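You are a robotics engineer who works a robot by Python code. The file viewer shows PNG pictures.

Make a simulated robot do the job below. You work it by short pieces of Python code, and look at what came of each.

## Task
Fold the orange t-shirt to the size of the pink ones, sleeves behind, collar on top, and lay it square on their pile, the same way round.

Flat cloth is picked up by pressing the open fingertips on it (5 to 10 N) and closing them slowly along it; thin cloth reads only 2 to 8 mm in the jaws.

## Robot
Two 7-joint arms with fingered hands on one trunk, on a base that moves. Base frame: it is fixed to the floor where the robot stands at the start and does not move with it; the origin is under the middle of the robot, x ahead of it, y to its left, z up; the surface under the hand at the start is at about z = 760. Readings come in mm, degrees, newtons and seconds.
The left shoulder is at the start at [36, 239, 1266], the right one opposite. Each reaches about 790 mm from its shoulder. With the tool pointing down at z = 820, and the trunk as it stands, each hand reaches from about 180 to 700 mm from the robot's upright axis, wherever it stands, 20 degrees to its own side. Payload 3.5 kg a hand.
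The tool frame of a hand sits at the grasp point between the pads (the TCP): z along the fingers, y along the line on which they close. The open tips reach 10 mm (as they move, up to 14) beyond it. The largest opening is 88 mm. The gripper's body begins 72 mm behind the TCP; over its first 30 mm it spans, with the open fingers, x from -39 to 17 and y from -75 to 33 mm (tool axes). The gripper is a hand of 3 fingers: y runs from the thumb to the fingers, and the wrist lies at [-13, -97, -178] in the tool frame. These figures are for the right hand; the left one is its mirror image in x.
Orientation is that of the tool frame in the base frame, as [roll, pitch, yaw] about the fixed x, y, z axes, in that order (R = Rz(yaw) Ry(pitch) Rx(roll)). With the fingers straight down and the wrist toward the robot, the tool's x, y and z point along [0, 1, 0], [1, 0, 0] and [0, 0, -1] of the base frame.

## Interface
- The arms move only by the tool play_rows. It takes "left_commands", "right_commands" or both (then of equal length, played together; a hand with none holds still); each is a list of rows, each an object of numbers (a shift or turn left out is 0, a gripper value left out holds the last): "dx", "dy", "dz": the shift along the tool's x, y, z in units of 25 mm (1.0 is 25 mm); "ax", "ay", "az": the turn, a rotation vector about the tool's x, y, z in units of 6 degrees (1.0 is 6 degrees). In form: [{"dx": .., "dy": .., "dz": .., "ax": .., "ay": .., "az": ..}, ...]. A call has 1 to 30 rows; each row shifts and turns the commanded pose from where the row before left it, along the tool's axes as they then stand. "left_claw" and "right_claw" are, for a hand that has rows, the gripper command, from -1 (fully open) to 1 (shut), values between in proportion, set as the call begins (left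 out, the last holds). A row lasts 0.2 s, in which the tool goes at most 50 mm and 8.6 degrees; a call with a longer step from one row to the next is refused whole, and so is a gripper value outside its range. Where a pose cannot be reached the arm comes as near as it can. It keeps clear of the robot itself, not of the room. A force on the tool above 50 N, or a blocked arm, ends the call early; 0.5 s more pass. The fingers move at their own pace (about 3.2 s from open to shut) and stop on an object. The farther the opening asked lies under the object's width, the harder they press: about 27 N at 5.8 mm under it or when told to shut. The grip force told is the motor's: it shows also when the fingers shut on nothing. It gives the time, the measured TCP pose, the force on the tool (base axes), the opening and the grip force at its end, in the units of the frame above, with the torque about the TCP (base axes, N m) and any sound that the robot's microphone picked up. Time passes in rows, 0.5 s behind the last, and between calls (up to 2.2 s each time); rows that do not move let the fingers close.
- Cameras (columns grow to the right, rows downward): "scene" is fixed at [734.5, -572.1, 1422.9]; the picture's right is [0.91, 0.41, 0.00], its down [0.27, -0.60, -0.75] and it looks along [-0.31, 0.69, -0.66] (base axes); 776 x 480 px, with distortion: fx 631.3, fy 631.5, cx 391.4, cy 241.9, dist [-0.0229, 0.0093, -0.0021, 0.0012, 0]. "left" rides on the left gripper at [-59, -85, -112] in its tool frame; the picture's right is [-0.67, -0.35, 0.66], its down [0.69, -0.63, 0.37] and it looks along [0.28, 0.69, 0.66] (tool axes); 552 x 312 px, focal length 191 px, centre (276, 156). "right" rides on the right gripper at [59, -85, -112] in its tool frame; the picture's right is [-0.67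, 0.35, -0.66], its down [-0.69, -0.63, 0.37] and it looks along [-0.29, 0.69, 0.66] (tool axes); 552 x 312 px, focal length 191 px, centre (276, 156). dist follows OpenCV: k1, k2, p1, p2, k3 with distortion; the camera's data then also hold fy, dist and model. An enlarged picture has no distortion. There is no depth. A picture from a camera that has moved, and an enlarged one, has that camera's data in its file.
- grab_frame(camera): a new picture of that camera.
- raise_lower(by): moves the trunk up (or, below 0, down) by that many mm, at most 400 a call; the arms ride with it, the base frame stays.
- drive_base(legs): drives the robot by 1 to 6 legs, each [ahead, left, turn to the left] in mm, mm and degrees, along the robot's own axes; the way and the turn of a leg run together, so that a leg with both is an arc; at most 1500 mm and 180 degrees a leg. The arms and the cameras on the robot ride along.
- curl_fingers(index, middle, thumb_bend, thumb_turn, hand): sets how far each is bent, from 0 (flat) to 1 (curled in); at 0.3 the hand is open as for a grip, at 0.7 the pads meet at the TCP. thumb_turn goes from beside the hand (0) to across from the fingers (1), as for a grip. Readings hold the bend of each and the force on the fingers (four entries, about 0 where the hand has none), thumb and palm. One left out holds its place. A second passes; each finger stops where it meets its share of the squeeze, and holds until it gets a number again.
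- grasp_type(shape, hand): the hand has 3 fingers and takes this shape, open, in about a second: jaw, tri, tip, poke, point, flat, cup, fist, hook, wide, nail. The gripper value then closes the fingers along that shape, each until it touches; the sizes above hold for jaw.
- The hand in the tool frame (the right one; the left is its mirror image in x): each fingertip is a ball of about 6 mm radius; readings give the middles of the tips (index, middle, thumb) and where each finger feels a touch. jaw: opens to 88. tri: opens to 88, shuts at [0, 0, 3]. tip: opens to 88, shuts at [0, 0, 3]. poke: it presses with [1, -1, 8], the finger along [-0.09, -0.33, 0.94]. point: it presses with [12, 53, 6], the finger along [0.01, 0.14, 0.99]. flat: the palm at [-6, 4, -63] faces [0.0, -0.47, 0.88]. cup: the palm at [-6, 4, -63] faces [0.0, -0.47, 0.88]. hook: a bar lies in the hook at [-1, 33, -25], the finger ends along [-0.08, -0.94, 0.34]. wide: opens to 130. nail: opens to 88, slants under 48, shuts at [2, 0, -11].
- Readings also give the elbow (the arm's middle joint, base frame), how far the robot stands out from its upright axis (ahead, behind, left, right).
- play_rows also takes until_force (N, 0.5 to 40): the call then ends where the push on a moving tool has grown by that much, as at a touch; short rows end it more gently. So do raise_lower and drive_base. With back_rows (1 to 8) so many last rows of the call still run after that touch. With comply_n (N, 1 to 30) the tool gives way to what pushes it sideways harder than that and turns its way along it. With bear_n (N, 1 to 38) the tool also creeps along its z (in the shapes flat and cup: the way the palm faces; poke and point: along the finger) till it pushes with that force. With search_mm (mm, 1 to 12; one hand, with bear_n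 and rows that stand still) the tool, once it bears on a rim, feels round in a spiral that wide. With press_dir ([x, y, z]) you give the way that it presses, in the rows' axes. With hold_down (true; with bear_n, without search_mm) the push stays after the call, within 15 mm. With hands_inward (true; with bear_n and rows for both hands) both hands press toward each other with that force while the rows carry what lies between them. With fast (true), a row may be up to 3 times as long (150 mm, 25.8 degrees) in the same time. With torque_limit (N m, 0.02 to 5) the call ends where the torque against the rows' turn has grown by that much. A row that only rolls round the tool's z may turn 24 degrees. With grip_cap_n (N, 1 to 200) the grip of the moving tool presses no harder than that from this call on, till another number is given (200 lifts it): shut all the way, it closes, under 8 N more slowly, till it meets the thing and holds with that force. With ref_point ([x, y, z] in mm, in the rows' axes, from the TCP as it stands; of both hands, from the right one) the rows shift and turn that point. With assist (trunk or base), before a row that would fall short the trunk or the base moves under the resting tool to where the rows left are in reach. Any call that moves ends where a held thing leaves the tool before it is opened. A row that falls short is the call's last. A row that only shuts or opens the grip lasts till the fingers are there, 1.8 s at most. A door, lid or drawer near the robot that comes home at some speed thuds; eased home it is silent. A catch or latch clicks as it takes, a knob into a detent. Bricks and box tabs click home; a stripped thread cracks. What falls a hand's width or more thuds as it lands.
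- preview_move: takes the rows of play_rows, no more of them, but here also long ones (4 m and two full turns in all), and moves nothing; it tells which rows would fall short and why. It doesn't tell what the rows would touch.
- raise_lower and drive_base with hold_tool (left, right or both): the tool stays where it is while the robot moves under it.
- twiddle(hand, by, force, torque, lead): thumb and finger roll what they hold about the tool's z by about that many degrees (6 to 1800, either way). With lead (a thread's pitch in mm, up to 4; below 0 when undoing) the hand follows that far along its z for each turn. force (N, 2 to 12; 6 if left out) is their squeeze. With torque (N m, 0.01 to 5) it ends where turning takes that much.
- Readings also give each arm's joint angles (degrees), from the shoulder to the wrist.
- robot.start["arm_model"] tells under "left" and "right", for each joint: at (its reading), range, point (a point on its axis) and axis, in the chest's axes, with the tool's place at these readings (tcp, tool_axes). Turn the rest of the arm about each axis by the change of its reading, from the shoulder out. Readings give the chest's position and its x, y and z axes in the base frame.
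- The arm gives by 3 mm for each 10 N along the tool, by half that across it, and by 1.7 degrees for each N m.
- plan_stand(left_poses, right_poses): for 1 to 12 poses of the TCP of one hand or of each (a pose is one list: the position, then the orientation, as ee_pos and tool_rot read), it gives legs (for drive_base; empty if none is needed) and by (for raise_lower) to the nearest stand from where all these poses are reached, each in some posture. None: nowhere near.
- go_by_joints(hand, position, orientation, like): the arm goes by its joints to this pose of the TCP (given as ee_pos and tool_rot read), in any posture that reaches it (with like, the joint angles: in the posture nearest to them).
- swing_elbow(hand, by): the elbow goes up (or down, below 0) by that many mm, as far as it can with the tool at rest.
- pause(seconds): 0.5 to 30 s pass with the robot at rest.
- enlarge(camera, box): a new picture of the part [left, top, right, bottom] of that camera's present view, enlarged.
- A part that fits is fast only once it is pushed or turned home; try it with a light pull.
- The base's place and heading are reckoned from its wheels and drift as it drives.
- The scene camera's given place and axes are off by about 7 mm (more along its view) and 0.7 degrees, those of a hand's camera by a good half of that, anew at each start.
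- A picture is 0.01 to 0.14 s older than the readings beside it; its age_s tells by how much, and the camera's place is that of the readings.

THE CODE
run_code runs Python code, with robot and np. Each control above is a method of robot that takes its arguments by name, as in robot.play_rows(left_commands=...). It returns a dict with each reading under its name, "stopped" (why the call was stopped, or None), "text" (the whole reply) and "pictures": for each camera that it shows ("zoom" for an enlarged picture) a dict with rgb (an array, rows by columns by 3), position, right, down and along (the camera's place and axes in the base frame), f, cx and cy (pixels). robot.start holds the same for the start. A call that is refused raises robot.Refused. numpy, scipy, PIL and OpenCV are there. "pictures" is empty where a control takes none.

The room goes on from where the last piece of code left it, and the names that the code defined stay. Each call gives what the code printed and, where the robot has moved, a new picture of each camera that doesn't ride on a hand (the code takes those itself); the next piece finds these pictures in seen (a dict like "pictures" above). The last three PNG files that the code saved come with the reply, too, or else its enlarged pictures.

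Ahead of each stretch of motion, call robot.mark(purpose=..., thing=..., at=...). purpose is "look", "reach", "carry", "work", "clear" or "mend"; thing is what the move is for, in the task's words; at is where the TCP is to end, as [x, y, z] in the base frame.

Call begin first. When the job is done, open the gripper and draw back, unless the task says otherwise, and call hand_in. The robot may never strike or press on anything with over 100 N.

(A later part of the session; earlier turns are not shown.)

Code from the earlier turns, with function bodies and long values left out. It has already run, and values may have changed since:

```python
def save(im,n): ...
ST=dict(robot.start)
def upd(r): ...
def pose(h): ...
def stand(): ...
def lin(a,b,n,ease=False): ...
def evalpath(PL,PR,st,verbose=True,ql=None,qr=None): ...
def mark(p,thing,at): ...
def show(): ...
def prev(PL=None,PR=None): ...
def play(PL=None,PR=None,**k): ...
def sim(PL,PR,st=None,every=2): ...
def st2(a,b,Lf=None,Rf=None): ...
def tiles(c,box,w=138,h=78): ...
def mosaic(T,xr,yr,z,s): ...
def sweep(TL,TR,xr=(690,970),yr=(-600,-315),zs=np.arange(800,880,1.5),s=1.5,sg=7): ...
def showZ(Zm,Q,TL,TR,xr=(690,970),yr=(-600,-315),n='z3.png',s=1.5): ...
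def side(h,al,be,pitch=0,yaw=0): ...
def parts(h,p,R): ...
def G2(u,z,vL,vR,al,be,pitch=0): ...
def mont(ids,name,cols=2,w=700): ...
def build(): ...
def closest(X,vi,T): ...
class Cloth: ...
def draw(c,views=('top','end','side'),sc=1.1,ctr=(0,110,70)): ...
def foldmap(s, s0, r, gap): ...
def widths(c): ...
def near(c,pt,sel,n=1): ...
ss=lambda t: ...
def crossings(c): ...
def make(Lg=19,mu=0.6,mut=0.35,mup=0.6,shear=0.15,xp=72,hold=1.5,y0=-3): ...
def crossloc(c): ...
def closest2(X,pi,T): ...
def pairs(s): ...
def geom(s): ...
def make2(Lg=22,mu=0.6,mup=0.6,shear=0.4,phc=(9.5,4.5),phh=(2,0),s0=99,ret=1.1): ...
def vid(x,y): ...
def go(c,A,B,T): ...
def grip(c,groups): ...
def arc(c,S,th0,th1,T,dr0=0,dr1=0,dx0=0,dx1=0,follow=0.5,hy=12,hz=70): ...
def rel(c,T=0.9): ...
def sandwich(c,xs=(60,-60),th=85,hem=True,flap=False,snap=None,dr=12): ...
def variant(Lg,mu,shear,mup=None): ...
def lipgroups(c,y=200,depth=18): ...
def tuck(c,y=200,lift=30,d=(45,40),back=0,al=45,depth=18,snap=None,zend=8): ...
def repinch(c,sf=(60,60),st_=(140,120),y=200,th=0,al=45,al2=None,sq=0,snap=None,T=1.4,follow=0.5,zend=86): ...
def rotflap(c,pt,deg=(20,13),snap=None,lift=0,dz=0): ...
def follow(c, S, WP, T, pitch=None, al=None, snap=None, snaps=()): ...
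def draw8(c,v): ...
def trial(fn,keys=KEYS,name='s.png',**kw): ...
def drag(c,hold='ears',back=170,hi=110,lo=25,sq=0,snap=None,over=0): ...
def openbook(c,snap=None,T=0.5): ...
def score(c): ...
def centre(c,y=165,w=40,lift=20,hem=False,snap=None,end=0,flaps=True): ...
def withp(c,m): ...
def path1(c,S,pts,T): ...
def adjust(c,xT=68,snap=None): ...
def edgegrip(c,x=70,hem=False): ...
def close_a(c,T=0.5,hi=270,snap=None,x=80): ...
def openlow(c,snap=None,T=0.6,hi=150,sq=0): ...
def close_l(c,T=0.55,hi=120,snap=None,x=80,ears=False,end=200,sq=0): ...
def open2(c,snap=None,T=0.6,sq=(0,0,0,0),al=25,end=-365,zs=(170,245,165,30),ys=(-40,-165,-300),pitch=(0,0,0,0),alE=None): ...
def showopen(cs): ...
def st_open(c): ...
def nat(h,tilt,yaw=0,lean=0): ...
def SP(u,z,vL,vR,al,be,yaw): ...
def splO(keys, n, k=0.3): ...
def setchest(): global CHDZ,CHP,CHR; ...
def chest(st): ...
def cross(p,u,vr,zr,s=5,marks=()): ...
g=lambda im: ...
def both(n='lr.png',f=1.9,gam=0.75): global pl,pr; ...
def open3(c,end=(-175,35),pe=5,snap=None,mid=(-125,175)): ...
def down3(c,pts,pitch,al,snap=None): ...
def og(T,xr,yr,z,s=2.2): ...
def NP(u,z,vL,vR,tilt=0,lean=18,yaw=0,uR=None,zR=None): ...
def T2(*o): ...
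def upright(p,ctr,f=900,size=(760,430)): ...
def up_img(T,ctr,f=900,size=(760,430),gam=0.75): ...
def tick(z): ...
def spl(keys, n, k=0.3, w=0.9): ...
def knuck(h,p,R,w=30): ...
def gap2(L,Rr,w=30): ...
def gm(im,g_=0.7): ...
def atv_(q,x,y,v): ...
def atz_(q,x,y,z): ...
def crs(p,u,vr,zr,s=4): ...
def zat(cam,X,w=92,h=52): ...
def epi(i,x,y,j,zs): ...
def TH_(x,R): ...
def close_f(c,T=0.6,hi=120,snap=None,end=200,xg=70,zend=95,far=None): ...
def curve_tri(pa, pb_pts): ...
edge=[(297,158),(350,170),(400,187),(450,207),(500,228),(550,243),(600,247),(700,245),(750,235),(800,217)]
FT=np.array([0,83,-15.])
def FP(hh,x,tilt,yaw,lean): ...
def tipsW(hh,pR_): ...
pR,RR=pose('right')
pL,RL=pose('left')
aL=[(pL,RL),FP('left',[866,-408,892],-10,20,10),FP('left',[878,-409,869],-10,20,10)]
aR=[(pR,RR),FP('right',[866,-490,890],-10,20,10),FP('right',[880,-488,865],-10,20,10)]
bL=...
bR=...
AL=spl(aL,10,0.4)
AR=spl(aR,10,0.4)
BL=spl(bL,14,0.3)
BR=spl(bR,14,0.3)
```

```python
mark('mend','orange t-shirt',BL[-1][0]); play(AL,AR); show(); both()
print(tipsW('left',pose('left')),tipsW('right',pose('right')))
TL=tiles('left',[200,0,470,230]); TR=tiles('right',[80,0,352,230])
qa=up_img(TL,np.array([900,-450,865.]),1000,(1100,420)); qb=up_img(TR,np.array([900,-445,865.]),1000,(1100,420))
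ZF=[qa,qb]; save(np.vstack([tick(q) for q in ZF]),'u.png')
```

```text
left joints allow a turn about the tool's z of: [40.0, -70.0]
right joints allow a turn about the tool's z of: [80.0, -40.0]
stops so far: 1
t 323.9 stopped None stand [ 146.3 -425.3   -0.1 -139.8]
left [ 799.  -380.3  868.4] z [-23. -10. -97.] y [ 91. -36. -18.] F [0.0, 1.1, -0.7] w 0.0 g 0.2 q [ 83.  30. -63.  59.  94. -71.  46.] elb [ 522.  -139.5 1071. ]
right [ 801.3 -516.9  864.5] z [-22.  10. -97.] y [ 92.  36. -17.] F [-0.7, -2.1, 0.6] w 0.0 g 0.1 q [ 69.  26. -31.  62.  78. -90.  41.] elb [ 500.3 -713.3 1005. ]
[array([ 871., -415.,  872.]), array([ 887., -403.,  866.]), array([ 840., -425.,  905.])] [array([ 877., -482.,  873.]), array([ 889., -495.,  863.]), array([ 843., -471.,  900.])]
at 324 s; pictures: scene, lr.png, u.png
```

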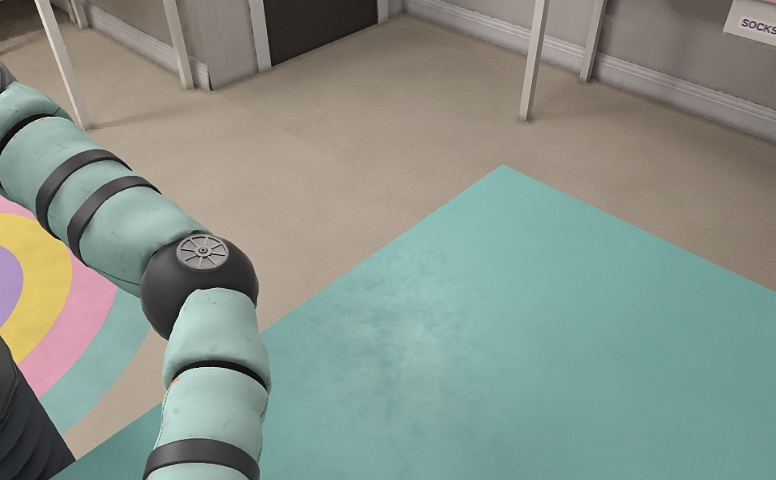

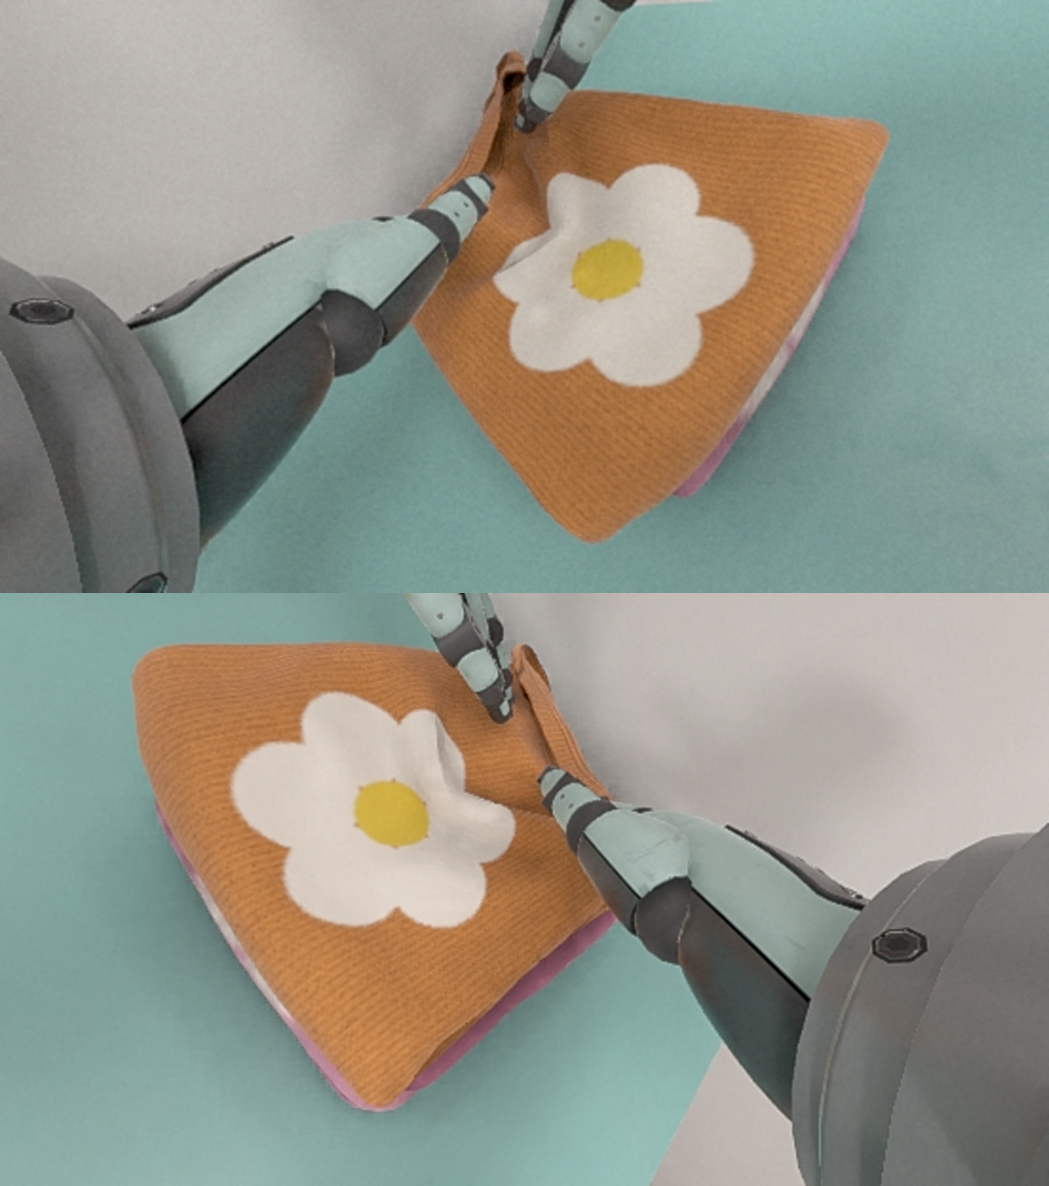

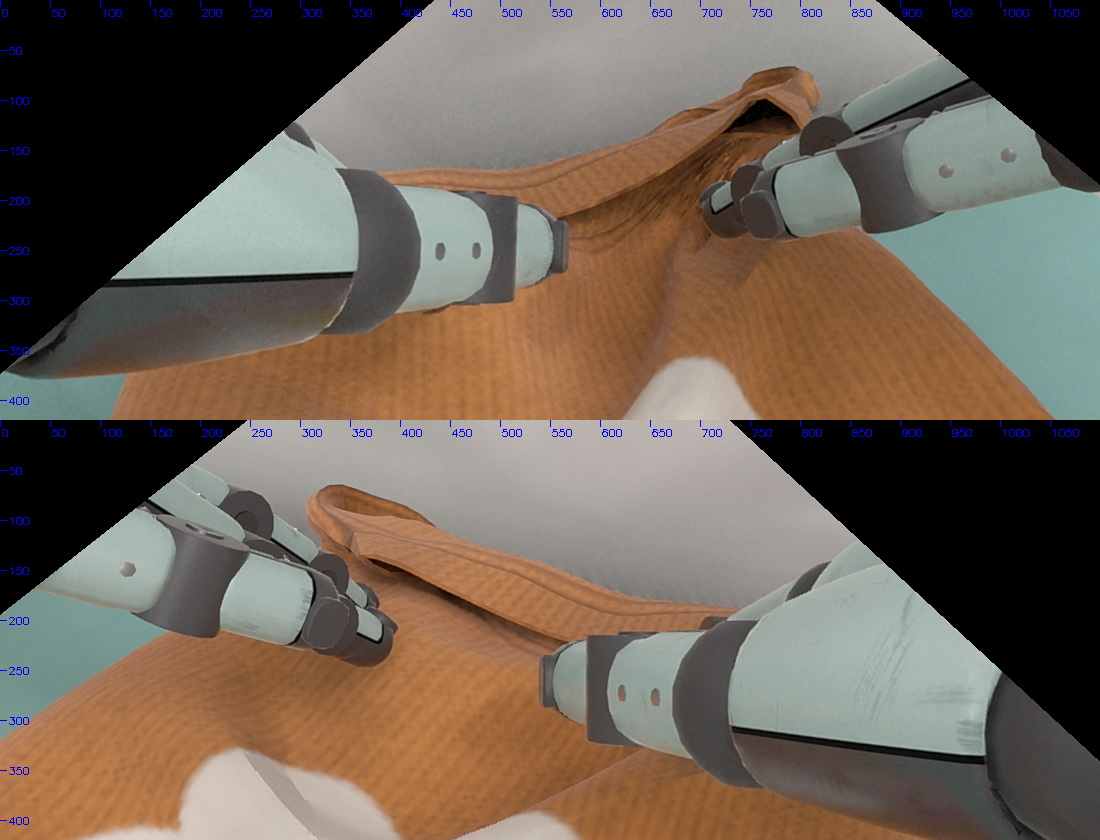

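```python
bR=[pose('right'),FP('right',[900,-488,860],-10,20,10),FP('right',[932,-494,863],-7,19,10),FP('right',[953,-500,857],-2,17,10),FP('right',[966,-503,847],3,16,10)]
bL[0]=pose('left'); BL=spl(bL,14,0.3); BR=spl(bR,14,0.3)
play(BL,BR); show(); both(); print(tipsW('left',pose('left')),tipsW('right',pose('right')))
```

```text
left joints allow a turn about the tool's z of: [0.0, -20.0]
right joints allow a turn about the tool's z of: [40.0, 0.0]
stops so far: 1
t 328.0 stopped None stand [ 146.3 -425.3   -0.1 -140.6]
left [ 890.2 -374.6  834. ] z [  0. -18. -98.] y [ 96. -26.   5.] F [-0.8, -0.5, 0.1] w 0.0 g 0.0 q [ 89.   9. -61.   8.  99. -45.   8.] elb [ 518.6 -256.3 1068. ]
right [ 886.7 -522.   827.7] z [  0.  18. -98.] y [96. 27.  5.] F [0.9, -1.0, -0.1] w 0.0 g 0.0 q [ 76.  18. -31.  32.  68. -56.  18.] elb [ 514.7 -663.7 1026. ]
[array([ 963., -401.,  856.]), array([ 979., -387.,  853.]), array([ 927., -412.,  882.])] [array([ 962., -496.,  854.]), array([ 975., -510.,  846.]), array([ 923., -484.,  876.])]
at 328 s; pictures: scene, lr.png
```

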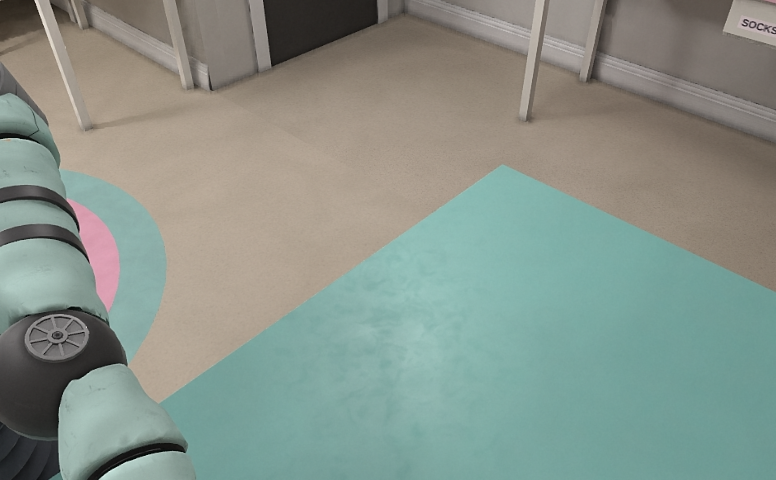

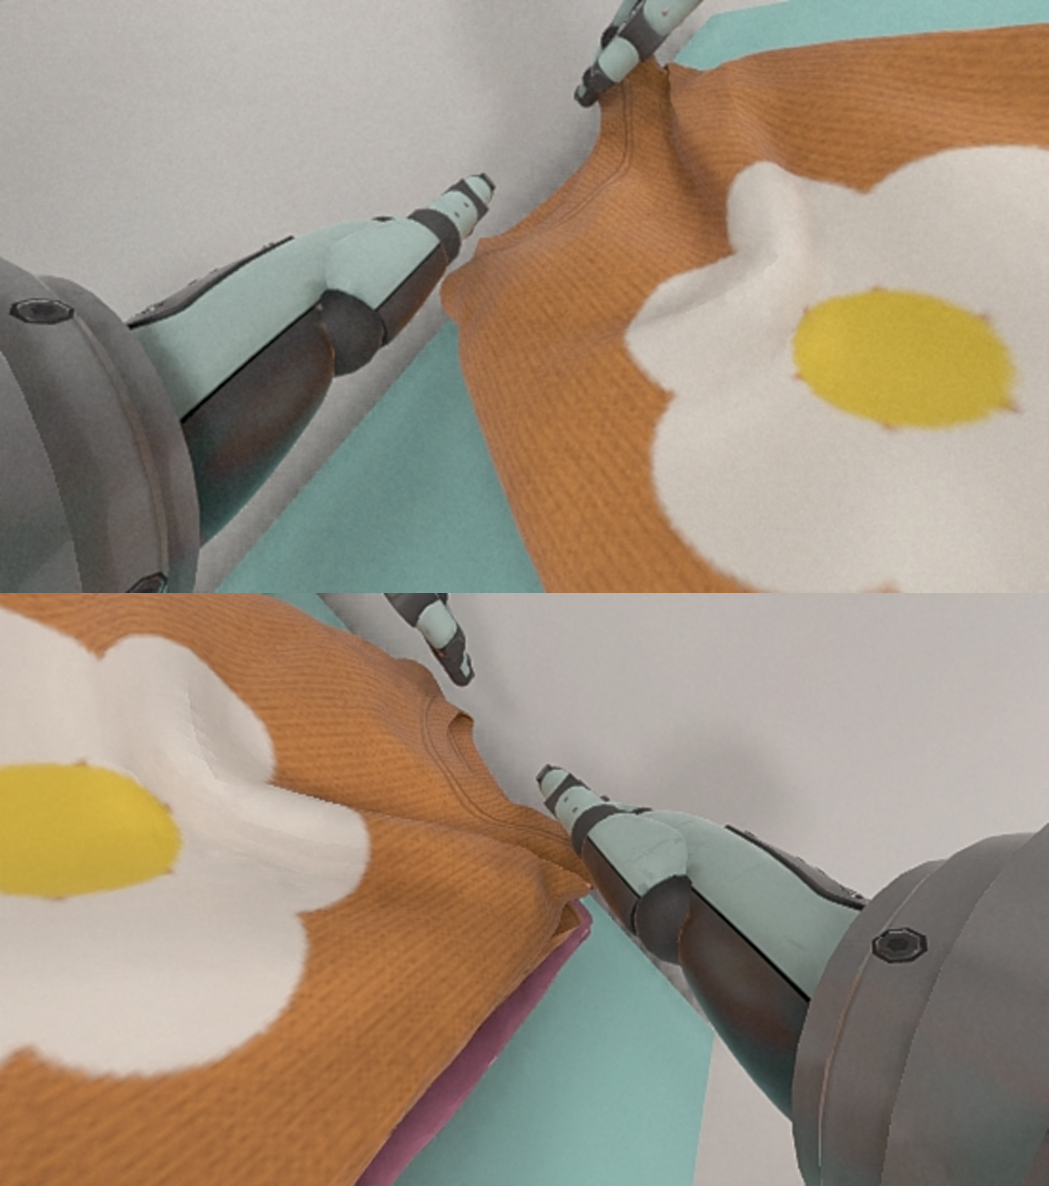

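```python
aL=[pose('left'),FP('left',[960,-392,890],3,16,10),FP('left',[850,-370,950],-8,14,10)]
aR=[pose('right'),FP('right',[958,-505,885],3,16,10),FP('right',[850,-530,950],-8,14,10)]
AL=spl(aL,9,0.3); AR=spl(aR,9,0.3); pv=prev(AL,AR)
if 'every row' in pv['text']:
    mark('mend','orange t-shirt',AL[-1][0]); play(AL,AR); show(); both()
    TL=tiles('left',[200,0,530,312]); TR=tiles('right',[20,0,352,312]); TL331,TR331=TL,TR; print(TL[0]['position'],TR[0]['position'])
    save(np.hstack([og(TL,(690,1010),(-590,-300),842,2.2),og(TR,(690,1010),(-590,-300),842,2.2)]),'o.png')
```

```text
{'left_commands': (np.float64(22.6), np.float64(1.8)), 'right_commands': (np.float64(23.0), np.float64(1.8))}
every row is in reach
left joints allow a turn about the tool's z of: [80.0, -90.0]
right joints allow a turn about the tool's z of: [100.0, -80.0]
stops so far: 1
t 330.9 stopped None stand [ 146.3 -425.3   -0.1 -139.8]
left [ 766.  -350.5  946. ] z [-17. -13. -98.] y [ 96. -26. -14.] F [-0.5, -0.8, -0.8] w 0.0 g 0.0 q [ 90.  46. -70.  81.  97. -74.  66.] elb [ 510.2  -75.9 1130. ]
right [ 767.6 -549.8  947.3] z [-17.  13. -98.] y [ 96.  26. -14.] F [0.3, -1.9, -0.2] w 0.0 g 0.1 q [  68.   37.  -30.   83.   88. -103.   62.] elb [ 491.5 -769.4 1025. ]
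[ 688.7 -373.9 1075.2] [ 693.3 -535.4 1079.1]
at 331 s; pictures: scene, lr.png, o.png
```

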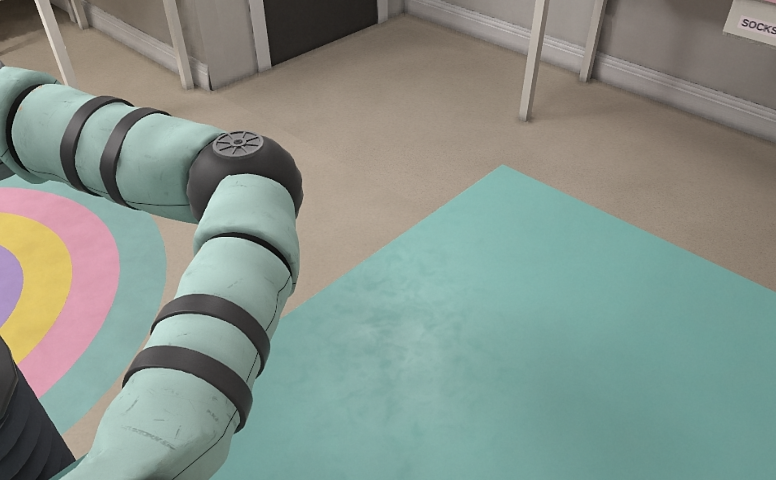

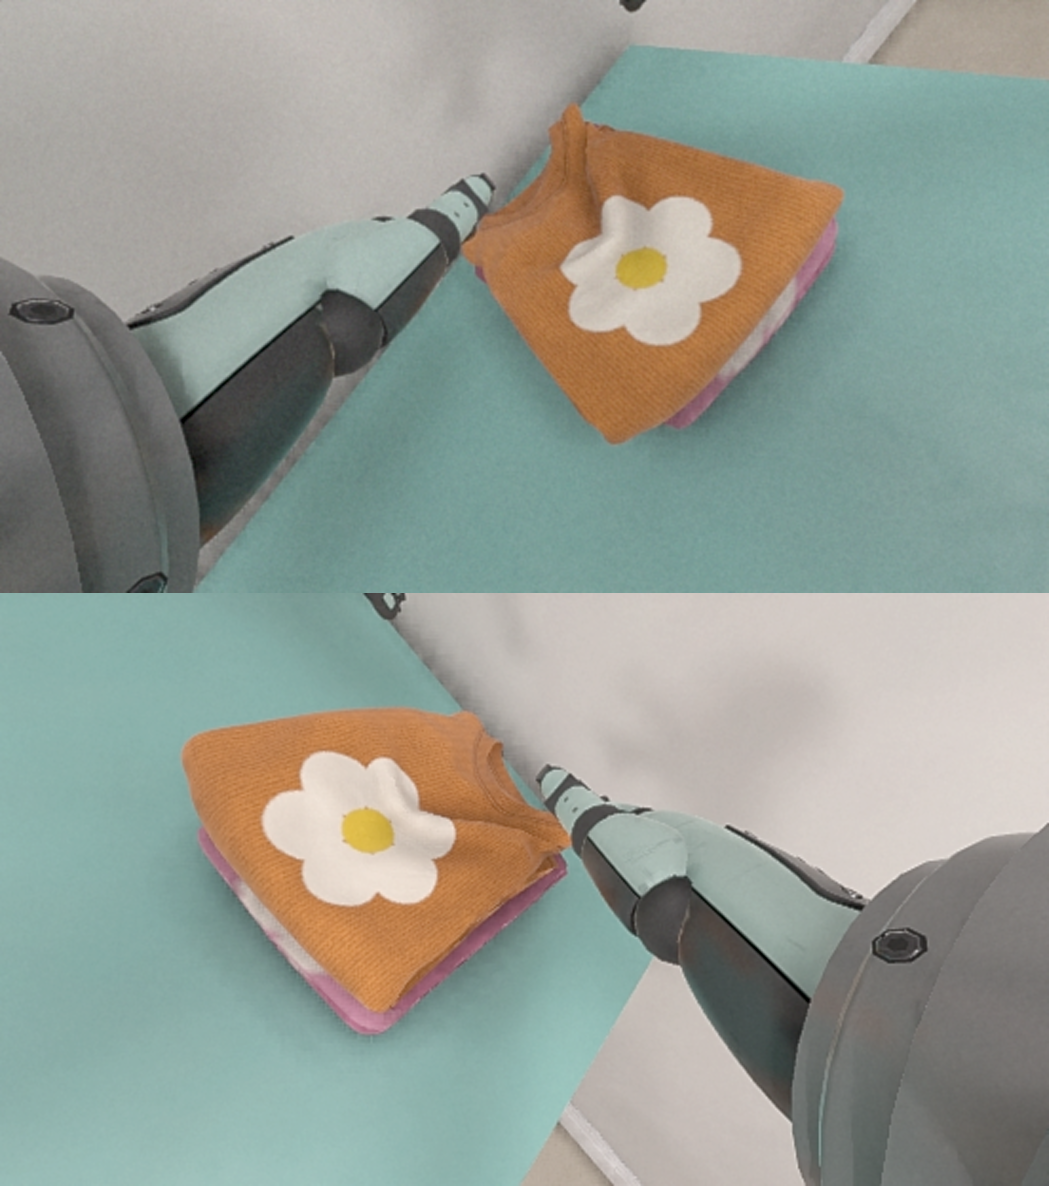

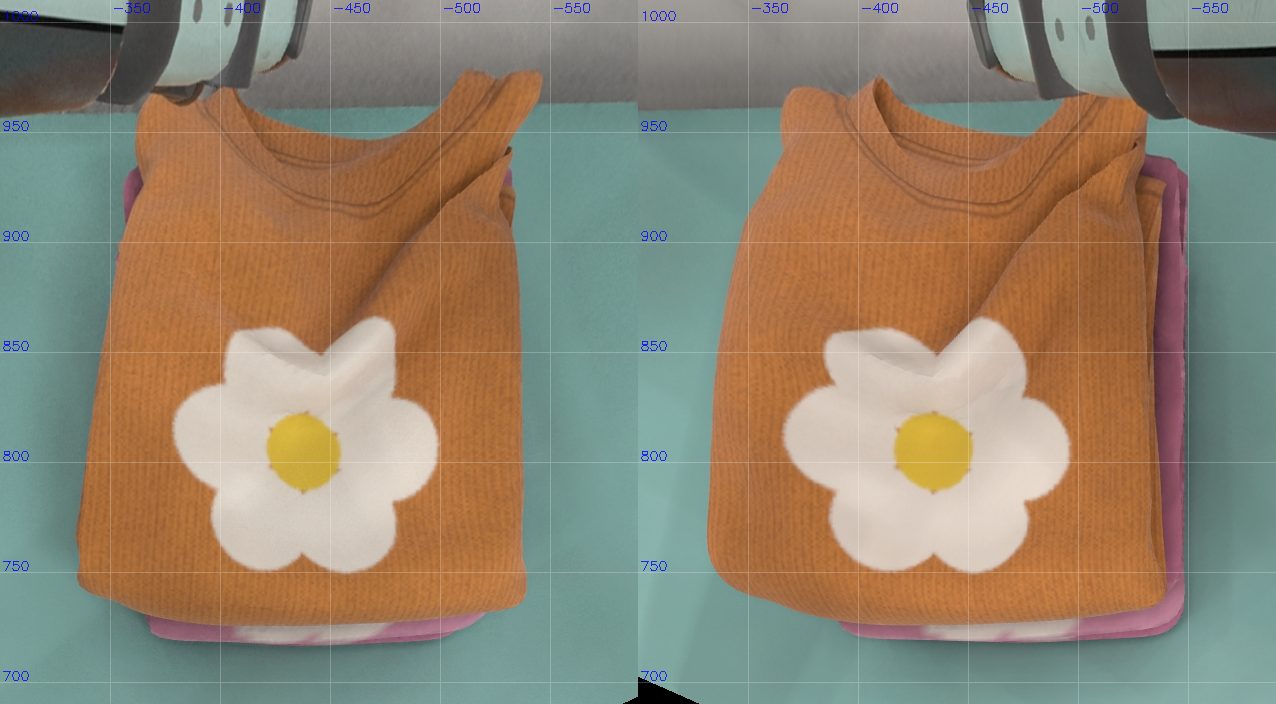

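```python
qa=up_img(TL,np.array([835,-445,845.]),1000,(1000,620)); qb=up_img(TR,np.array([835,-447,845.]),1000,(1000,620))
ZF=[qa,qb]; save(np.vstack([tick(q) for q in ZF]),'u.png')
Zm,Q=sweep(TL,TR,xr=(720,980),yr=(-570,-320),zs=np.arange(820,885,1.0))
from scipy.ndimage import median_filter
Zs=median_filter(Zm,15)
print('v   ',list(range(-350,-541,-15)))
for u in range(950,730,-12):
    r_=int((980-u)*1.5); print(u,' '.join('%4d'%Zs[r_,int((-320-v)*1.5)] for v in range(-350,-541,-15)))
```

```text
v    [-350, -365, -380, -395, -410, -425, -440, -455, -470, -485, -500, -515, -530]
950  836  843  843  845  844  844  826  830  840  849  820  823  824
938  851  839  845  847  846  844  844  840  841  849  856  857  825
926  881  840  871  871  868  847  846  845  845  853  856  857  844
914  863  863  857  833  832  850  850  846  849  852  858  858  844
902  841  863  856  855  843  821  852  850  850  858  859  833  844
890  841  862  864  864  863  862  854  854  857  858  860  859  836
878  842  862  863  863  863  862  853  855  857  861  860  856  838
866  838  863  863  862  862  861  853  855  857  861  856  856  838
854  848  865  866  861  861  855  854  857  857  852  855  856  855
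842  849  865  866  866  865  858  855  858  847  848  854  855  855
830  848  862  861  865  865  862  857  860  847  847  851  854  854
818  847  861  858  858  851  849  845  844  847  848  848  849  857
806  847  860  859  852  850  849  845  845  852  847  846  847  858
794  858  859  859  857  850  849  847  846  849  846  846  847  852
782  852  853  858  855  852  849  848  848  846  846  846  847  853
770  852  853  856  855  854  847  846  850  847  847  847  854  854
758  851  853  854  854  853  847  846  849  849  852  853  854  855
746  834  852  853  853  851  849  849  849  851  852  853  854  835
734  866  844  850  826  823  823  822  848  822  820  851  822  834
at 331 s; pictures: u.png
```

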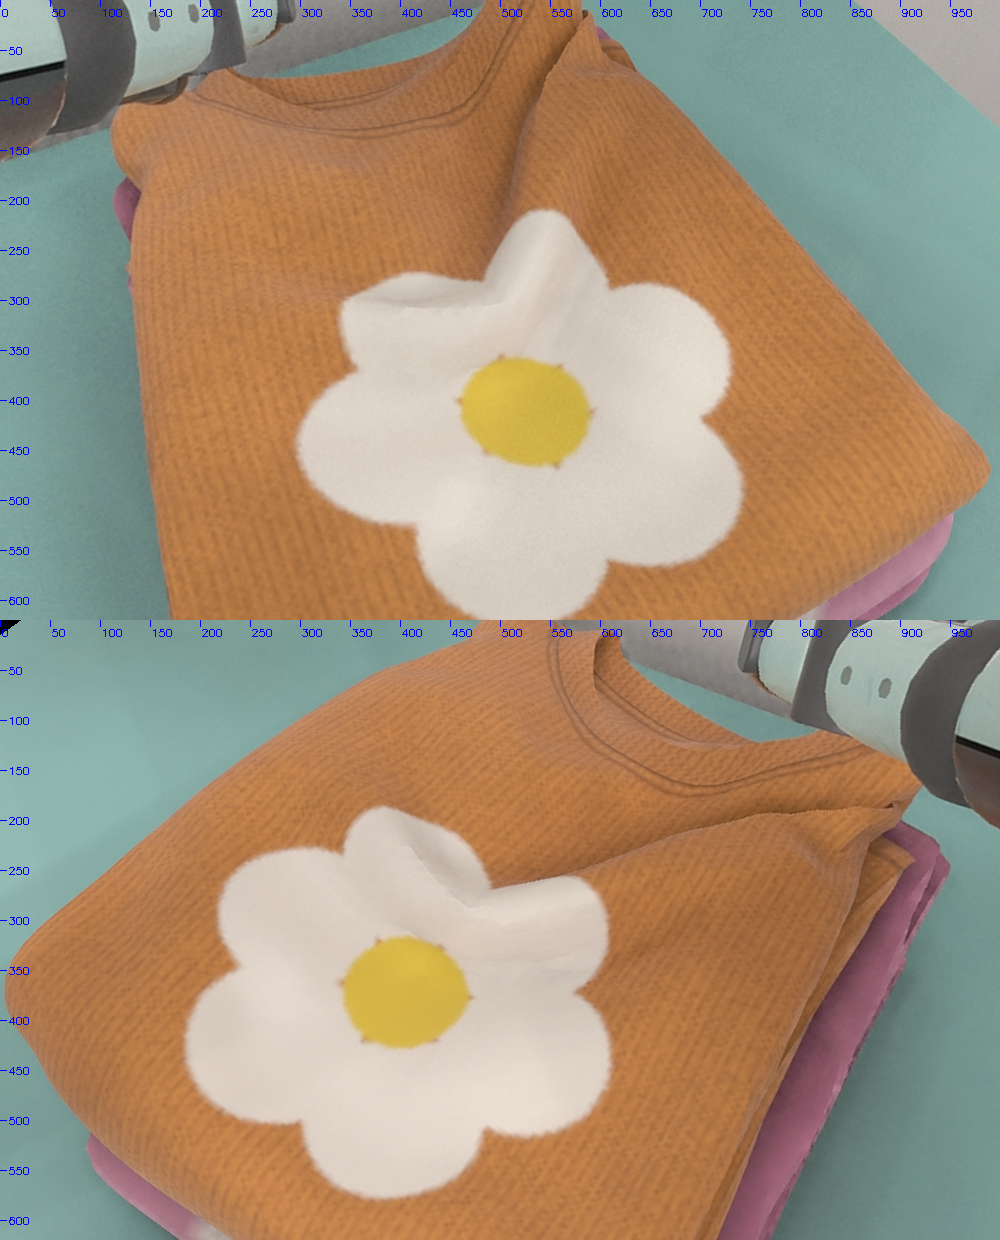

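```python
IT=np.array(ST['left_fingertips'][0])
def IP(x,tilt,yaw,lean):
    R=nat('left',tilt,yaw,lean); return (np.array(x,float)-R@IT,R)
o=(-15,0,15)
aL=[pose('left'),IP([778,-314,880],*o),IP([772,-316,831],*o)]
AL=spl(aL,9,0.4); BL=lin(aL[-1],IP([772,-351,831],*o),7,True)
for l in (AL[4],AL[6],AL[-1],BL[-1]): print(tipsW('left',l),{k:v.round(0).tolist() for k,v in parts('left',*l).items()})
pv=prev(AL+BL,None)
```

```text
[array([ 784., -319.,  898.]), array([ 795., -304.,  891.]), array([ 759., -335.,  933.])] {'cam': [647.0, -329.0, 1037.0], 'camback': [632.0, -331.0, 1063.0], 'wrist': [655.0, -243.0, 1085.0], 'thumbroot': [662.0, -285.0, 973.0]}
[array([ 775., -314.,  864.]), array([ 786., -298.,  856.]), array([ 752., -330.,  900.])] {'cam': [642.0, -328.0, 1007.0], 'camback': [628.0, -330.0, 1032.0], 'wrist': [647.0, -241.0, 1052.0], 'thumbroot': [654.0, -284.0, 941.0]}
[array([ 772., -316.,  831.]), array([ 783., -300.,  823.]), array([ 749., -332.,  867.])] {'cam': [639.0, -330.0, 974.0], 'camback': [625.0, -332.0, 1000.0], 'wrist': [645.0, -243.0, 1020.0], 'thumbroot': [651.0, -286.0, 908.0]}
[array([ 772., -351.,  831.]), array([ 783., -335.,  823.]), array([ 749., -367.,  867.])] {'cam': [639.0, -365.0, 974.0], 'camback': [625.0, -367.0, 1000.0], 'wrist': [645.0, -278.0, 1020.0], 'thumbroot': [651.0, -321.0, 908.0]}
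{'left_commands': (np.float64(20.0), np.float64(2.8))}
every row is in reach
at 331 s; pictures: scene
```

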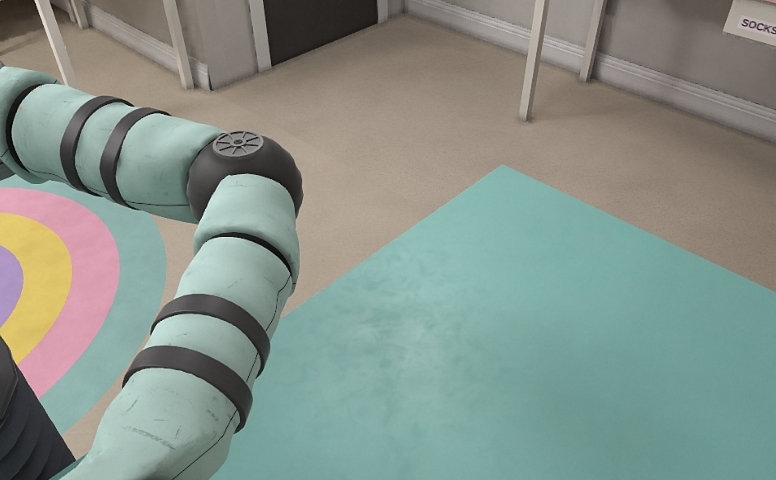

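```python
aL=[pose('left'),IP([778,-313,880],*o),IP([770,-316,829],*o)]
AL=spl(aL,9,0.4); BL=lin(aL[-1],IP([770,-351,829],*o),8,True)
mark('mend','orange t-shirt',BL[-1][0]); play(AL+BL,None); show(); both()
TL=tiles('left',[200,0,530,312]); TR=tiles('right',[20,0,352,312]); print(TL[0]['position'],tipsW('left',pose('left')))
save(np.hstack([og(TL,(690,1010),(-590,-300),842,2.2),og(TR,(690,1010),(-590,-300),842,2.2)]),'o.png')
```

```text
left joints allow a turn about the tool's z of: [120.0, -100.0]
stops so far: 1
t 334.8 stopped None stand [ 146.3 -425.3   -0.1 -140.1]
left [ 690.1 -340.6  830.6] z [-26. -25. -93.] y [ 97.  -7. -25.] F [1.7, 1.0, -1.6] w 0.0 g 0.0 q [ 78.  50. -76.  97.  83. -67.  90.] elb [ 487.7  -39.2 1079. ]
right [ 767.4 -549.9  947.3] z [-17.  13. -98.] y [ 96.  26. -14.] F [0.9, -1.0, 1.6] w 0.0 g 0.1 q [  68.   37.  -30.   83.   88. -103.   62.] elb [ 491.5 -769.4 1025. ]
[ 635.3 -368.   970.1] [array([ 770., -351.,  829.]), array([ 781., -335.,  821.]), array([ 746., -366.,  865.])]
at 335 s; pictures: scene, lr.png, o.png
```

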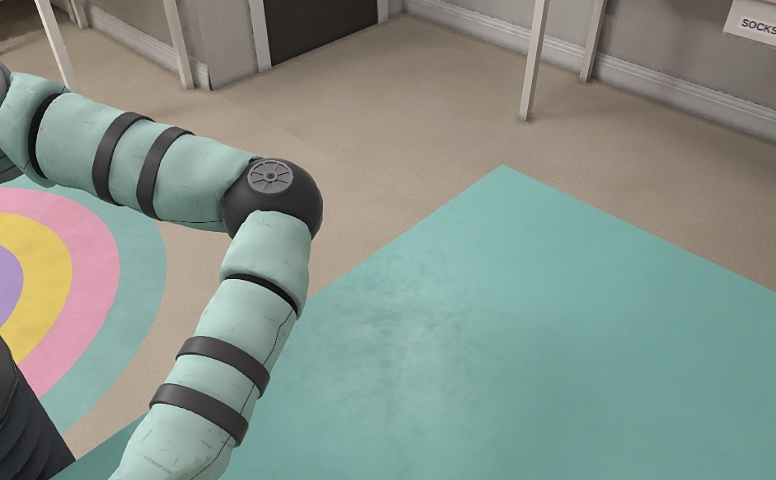

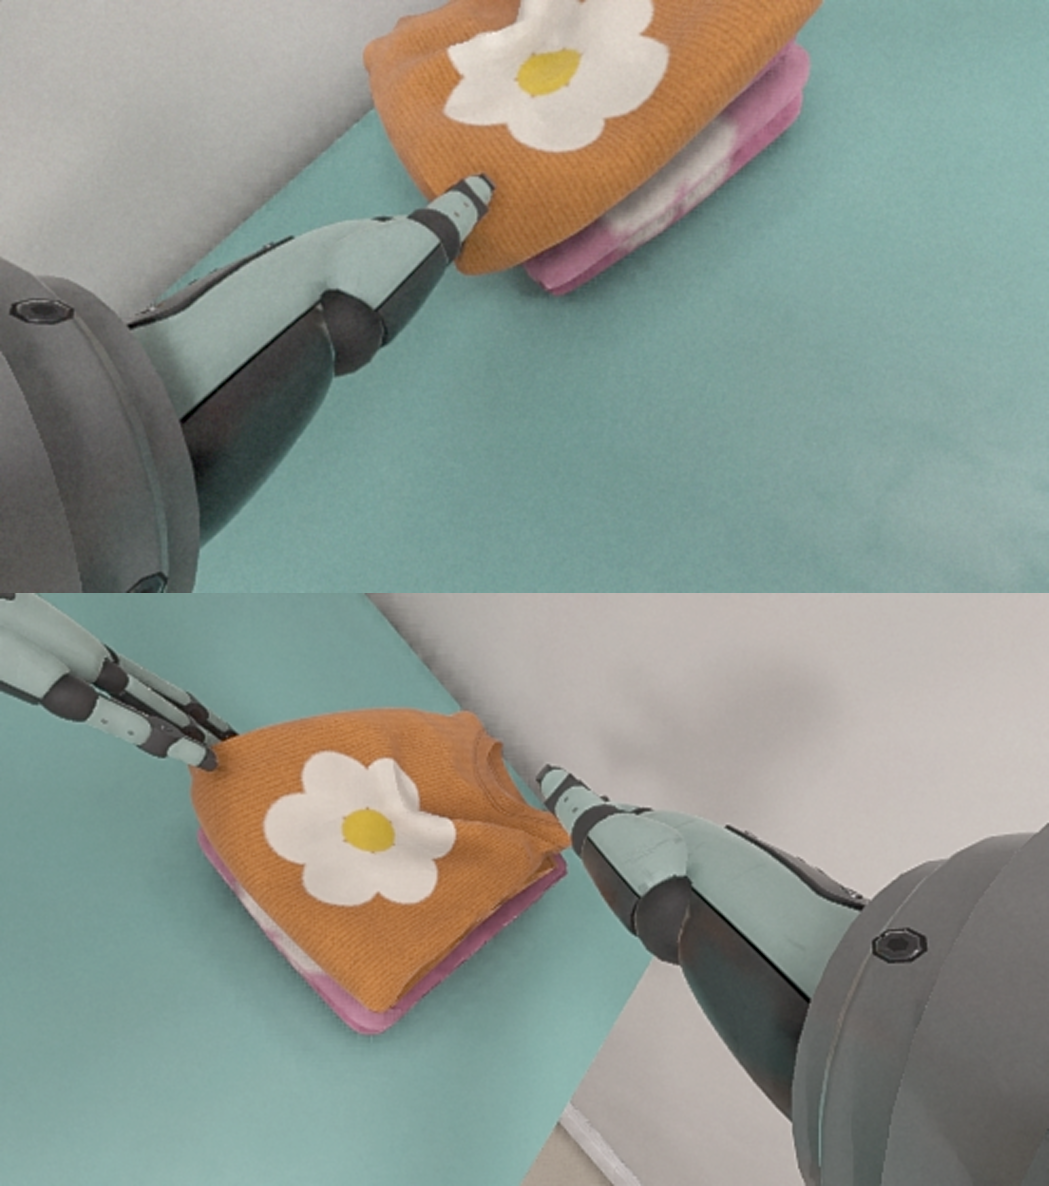

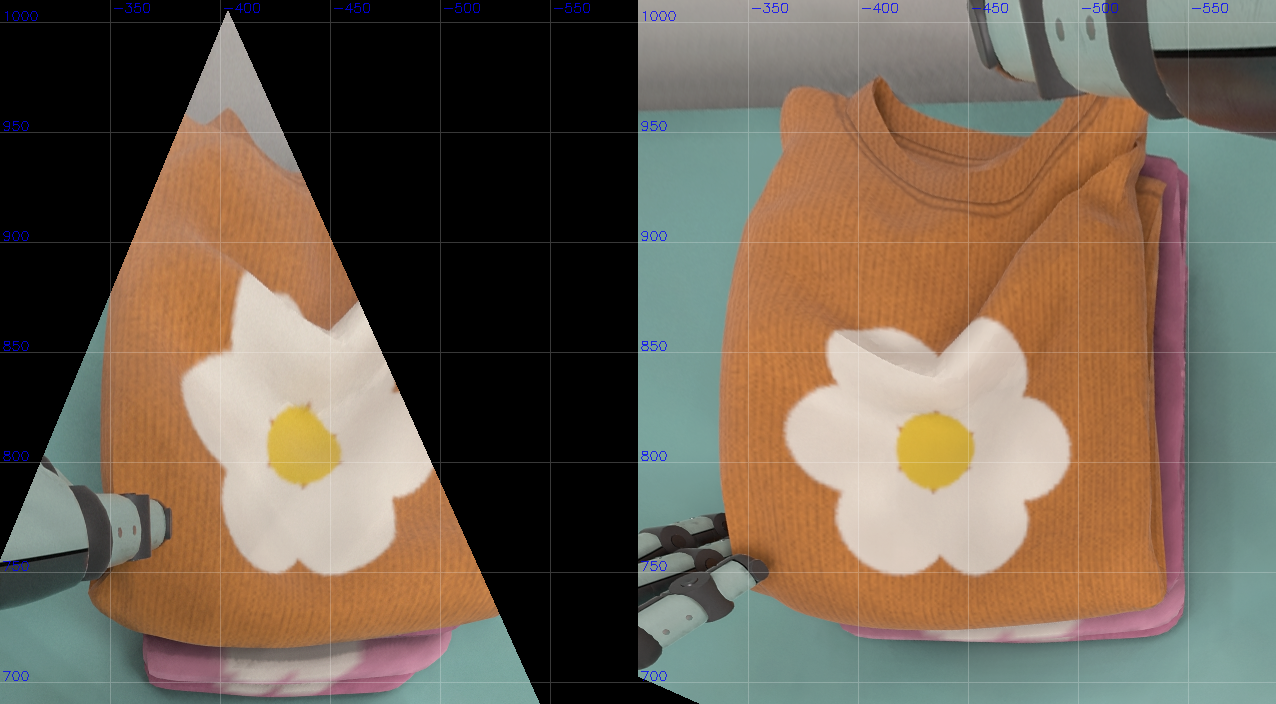

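```python
mark('mend','orange t-shirt',[741,-517,838])
r=upd(robot.grasp_type(shape='jaw',hand='right')); print(ST['right_fingertips'],ST['right_gripper_width'])
Rg=nat('right',25,0,10); gR=np.array([741,-517,839.])
pR,RR=pose('right')
PR=spl([(pR,RR),(gR+[-8,0,45],Rg),(gR+[-3,0,14],Rg)],11,0.4)
aL=[pose('left'),IP([770,-328,836],*o),FP('left',[800,-335,915],-10,18,10)]
PL=spl(aL,11,0.4)
print([(parts('left',*l)['cam']-parts('right',*r_)['cam']).round(0).tolist() for l,r_ in zip(PL,PR)][::2],{k:v.round(0).tolist() for k,v in parts('right',gR,Rg).items()},[(gR+Rg@t).round(0) for t in([5,28,3],[-9,28,3],[0,-28,2])])
pv=prev(PL,PR)
```

```text
[[4.7, 50.1, 1.5], [-8.7, 50.9, 3.2], [6.9, -44.3, 3.0]] 80.7
[[-44.0, 171.0, -101.0], [-19.0, 170.0, -77.0], [3.0, 159.0, -37.0], [21.0, 150.0, 18.0], [33.0, 144.0, 75.0], [34.0, 147.0, 120.0]] {'cam': [617.0, -470.0, 914.0], 'camback': [590.0, -463.0, 925.0], 'wrist': [578.0, -551.0, 955.0], 'thumbroot': [659.0, -523.0, 872.0]} [array([ 768., -514.,  849.]), array([ 768., -527.,  846.]), array([ 716., -515.,  826.])]
{'left_commands': (np.float64(12.0), np.float64(2.4)), 'right_commands': (np.float64(14.8), np.float64(4.9))}
every row is in reach
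at 336 s; pictures: scene
```

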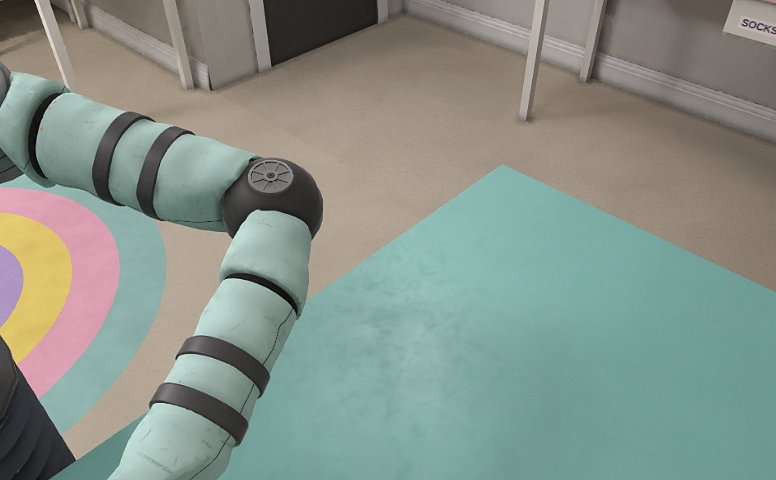

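```python
play(PL,PR,right_claw=0); show(); both()
TL=tiles('left',[200,0,530,312]); TR=tiles('right',[20,0,352,312]); print(TL[0]['position'],TR[0]['position'])
qa=up_img(TL,np.array([740,-490,835.]),1300,(900,420)); qb=up_img(TR,np.array([740,-480,835.]),700,(900,420))
ZF=[qa,qb]; save(np.vstack([tick(q) for q in ZF]),'u.png')
save(og(TL,(690,1010),(-590,-300),842,2.2),'o.png')
```

```text
left joints allow a turn about the tool's z of: [100.0, -110.0]
right joints allow a turn about the tool's z of: [80.0, -70.0]
stops so far: 1
t 341.1 stopped None stand [ 146.3 -425.3   -0.1 -140.1]
left [ 720.5 -309.4  914. ] z [-22. -11. -97.] y [ 93. -33. -17.] F [-0.6, -0.4, -1.1] w 0.0 g 0.0 q [ 85.  56. -70.  94.  98. -70.  62.] elb [ 484.3  -26.6 1121. ]
right [ 737.5 -516.7  852.8] z [ 42.  16. -89.] y [91. -7. 41.] F [-0.6, -1.0, 1.9] w 44.1 g 0.0 q [ 43.  32. -40. 107.  21. -80.  90.] elb [ 407.5 -777.8  909. ]
[ 646.7 -327.9 1045.8] [ 613.3 -475.4  928.8]
at 341 s; pictures: scene, lr.png, u.png, o.png
```

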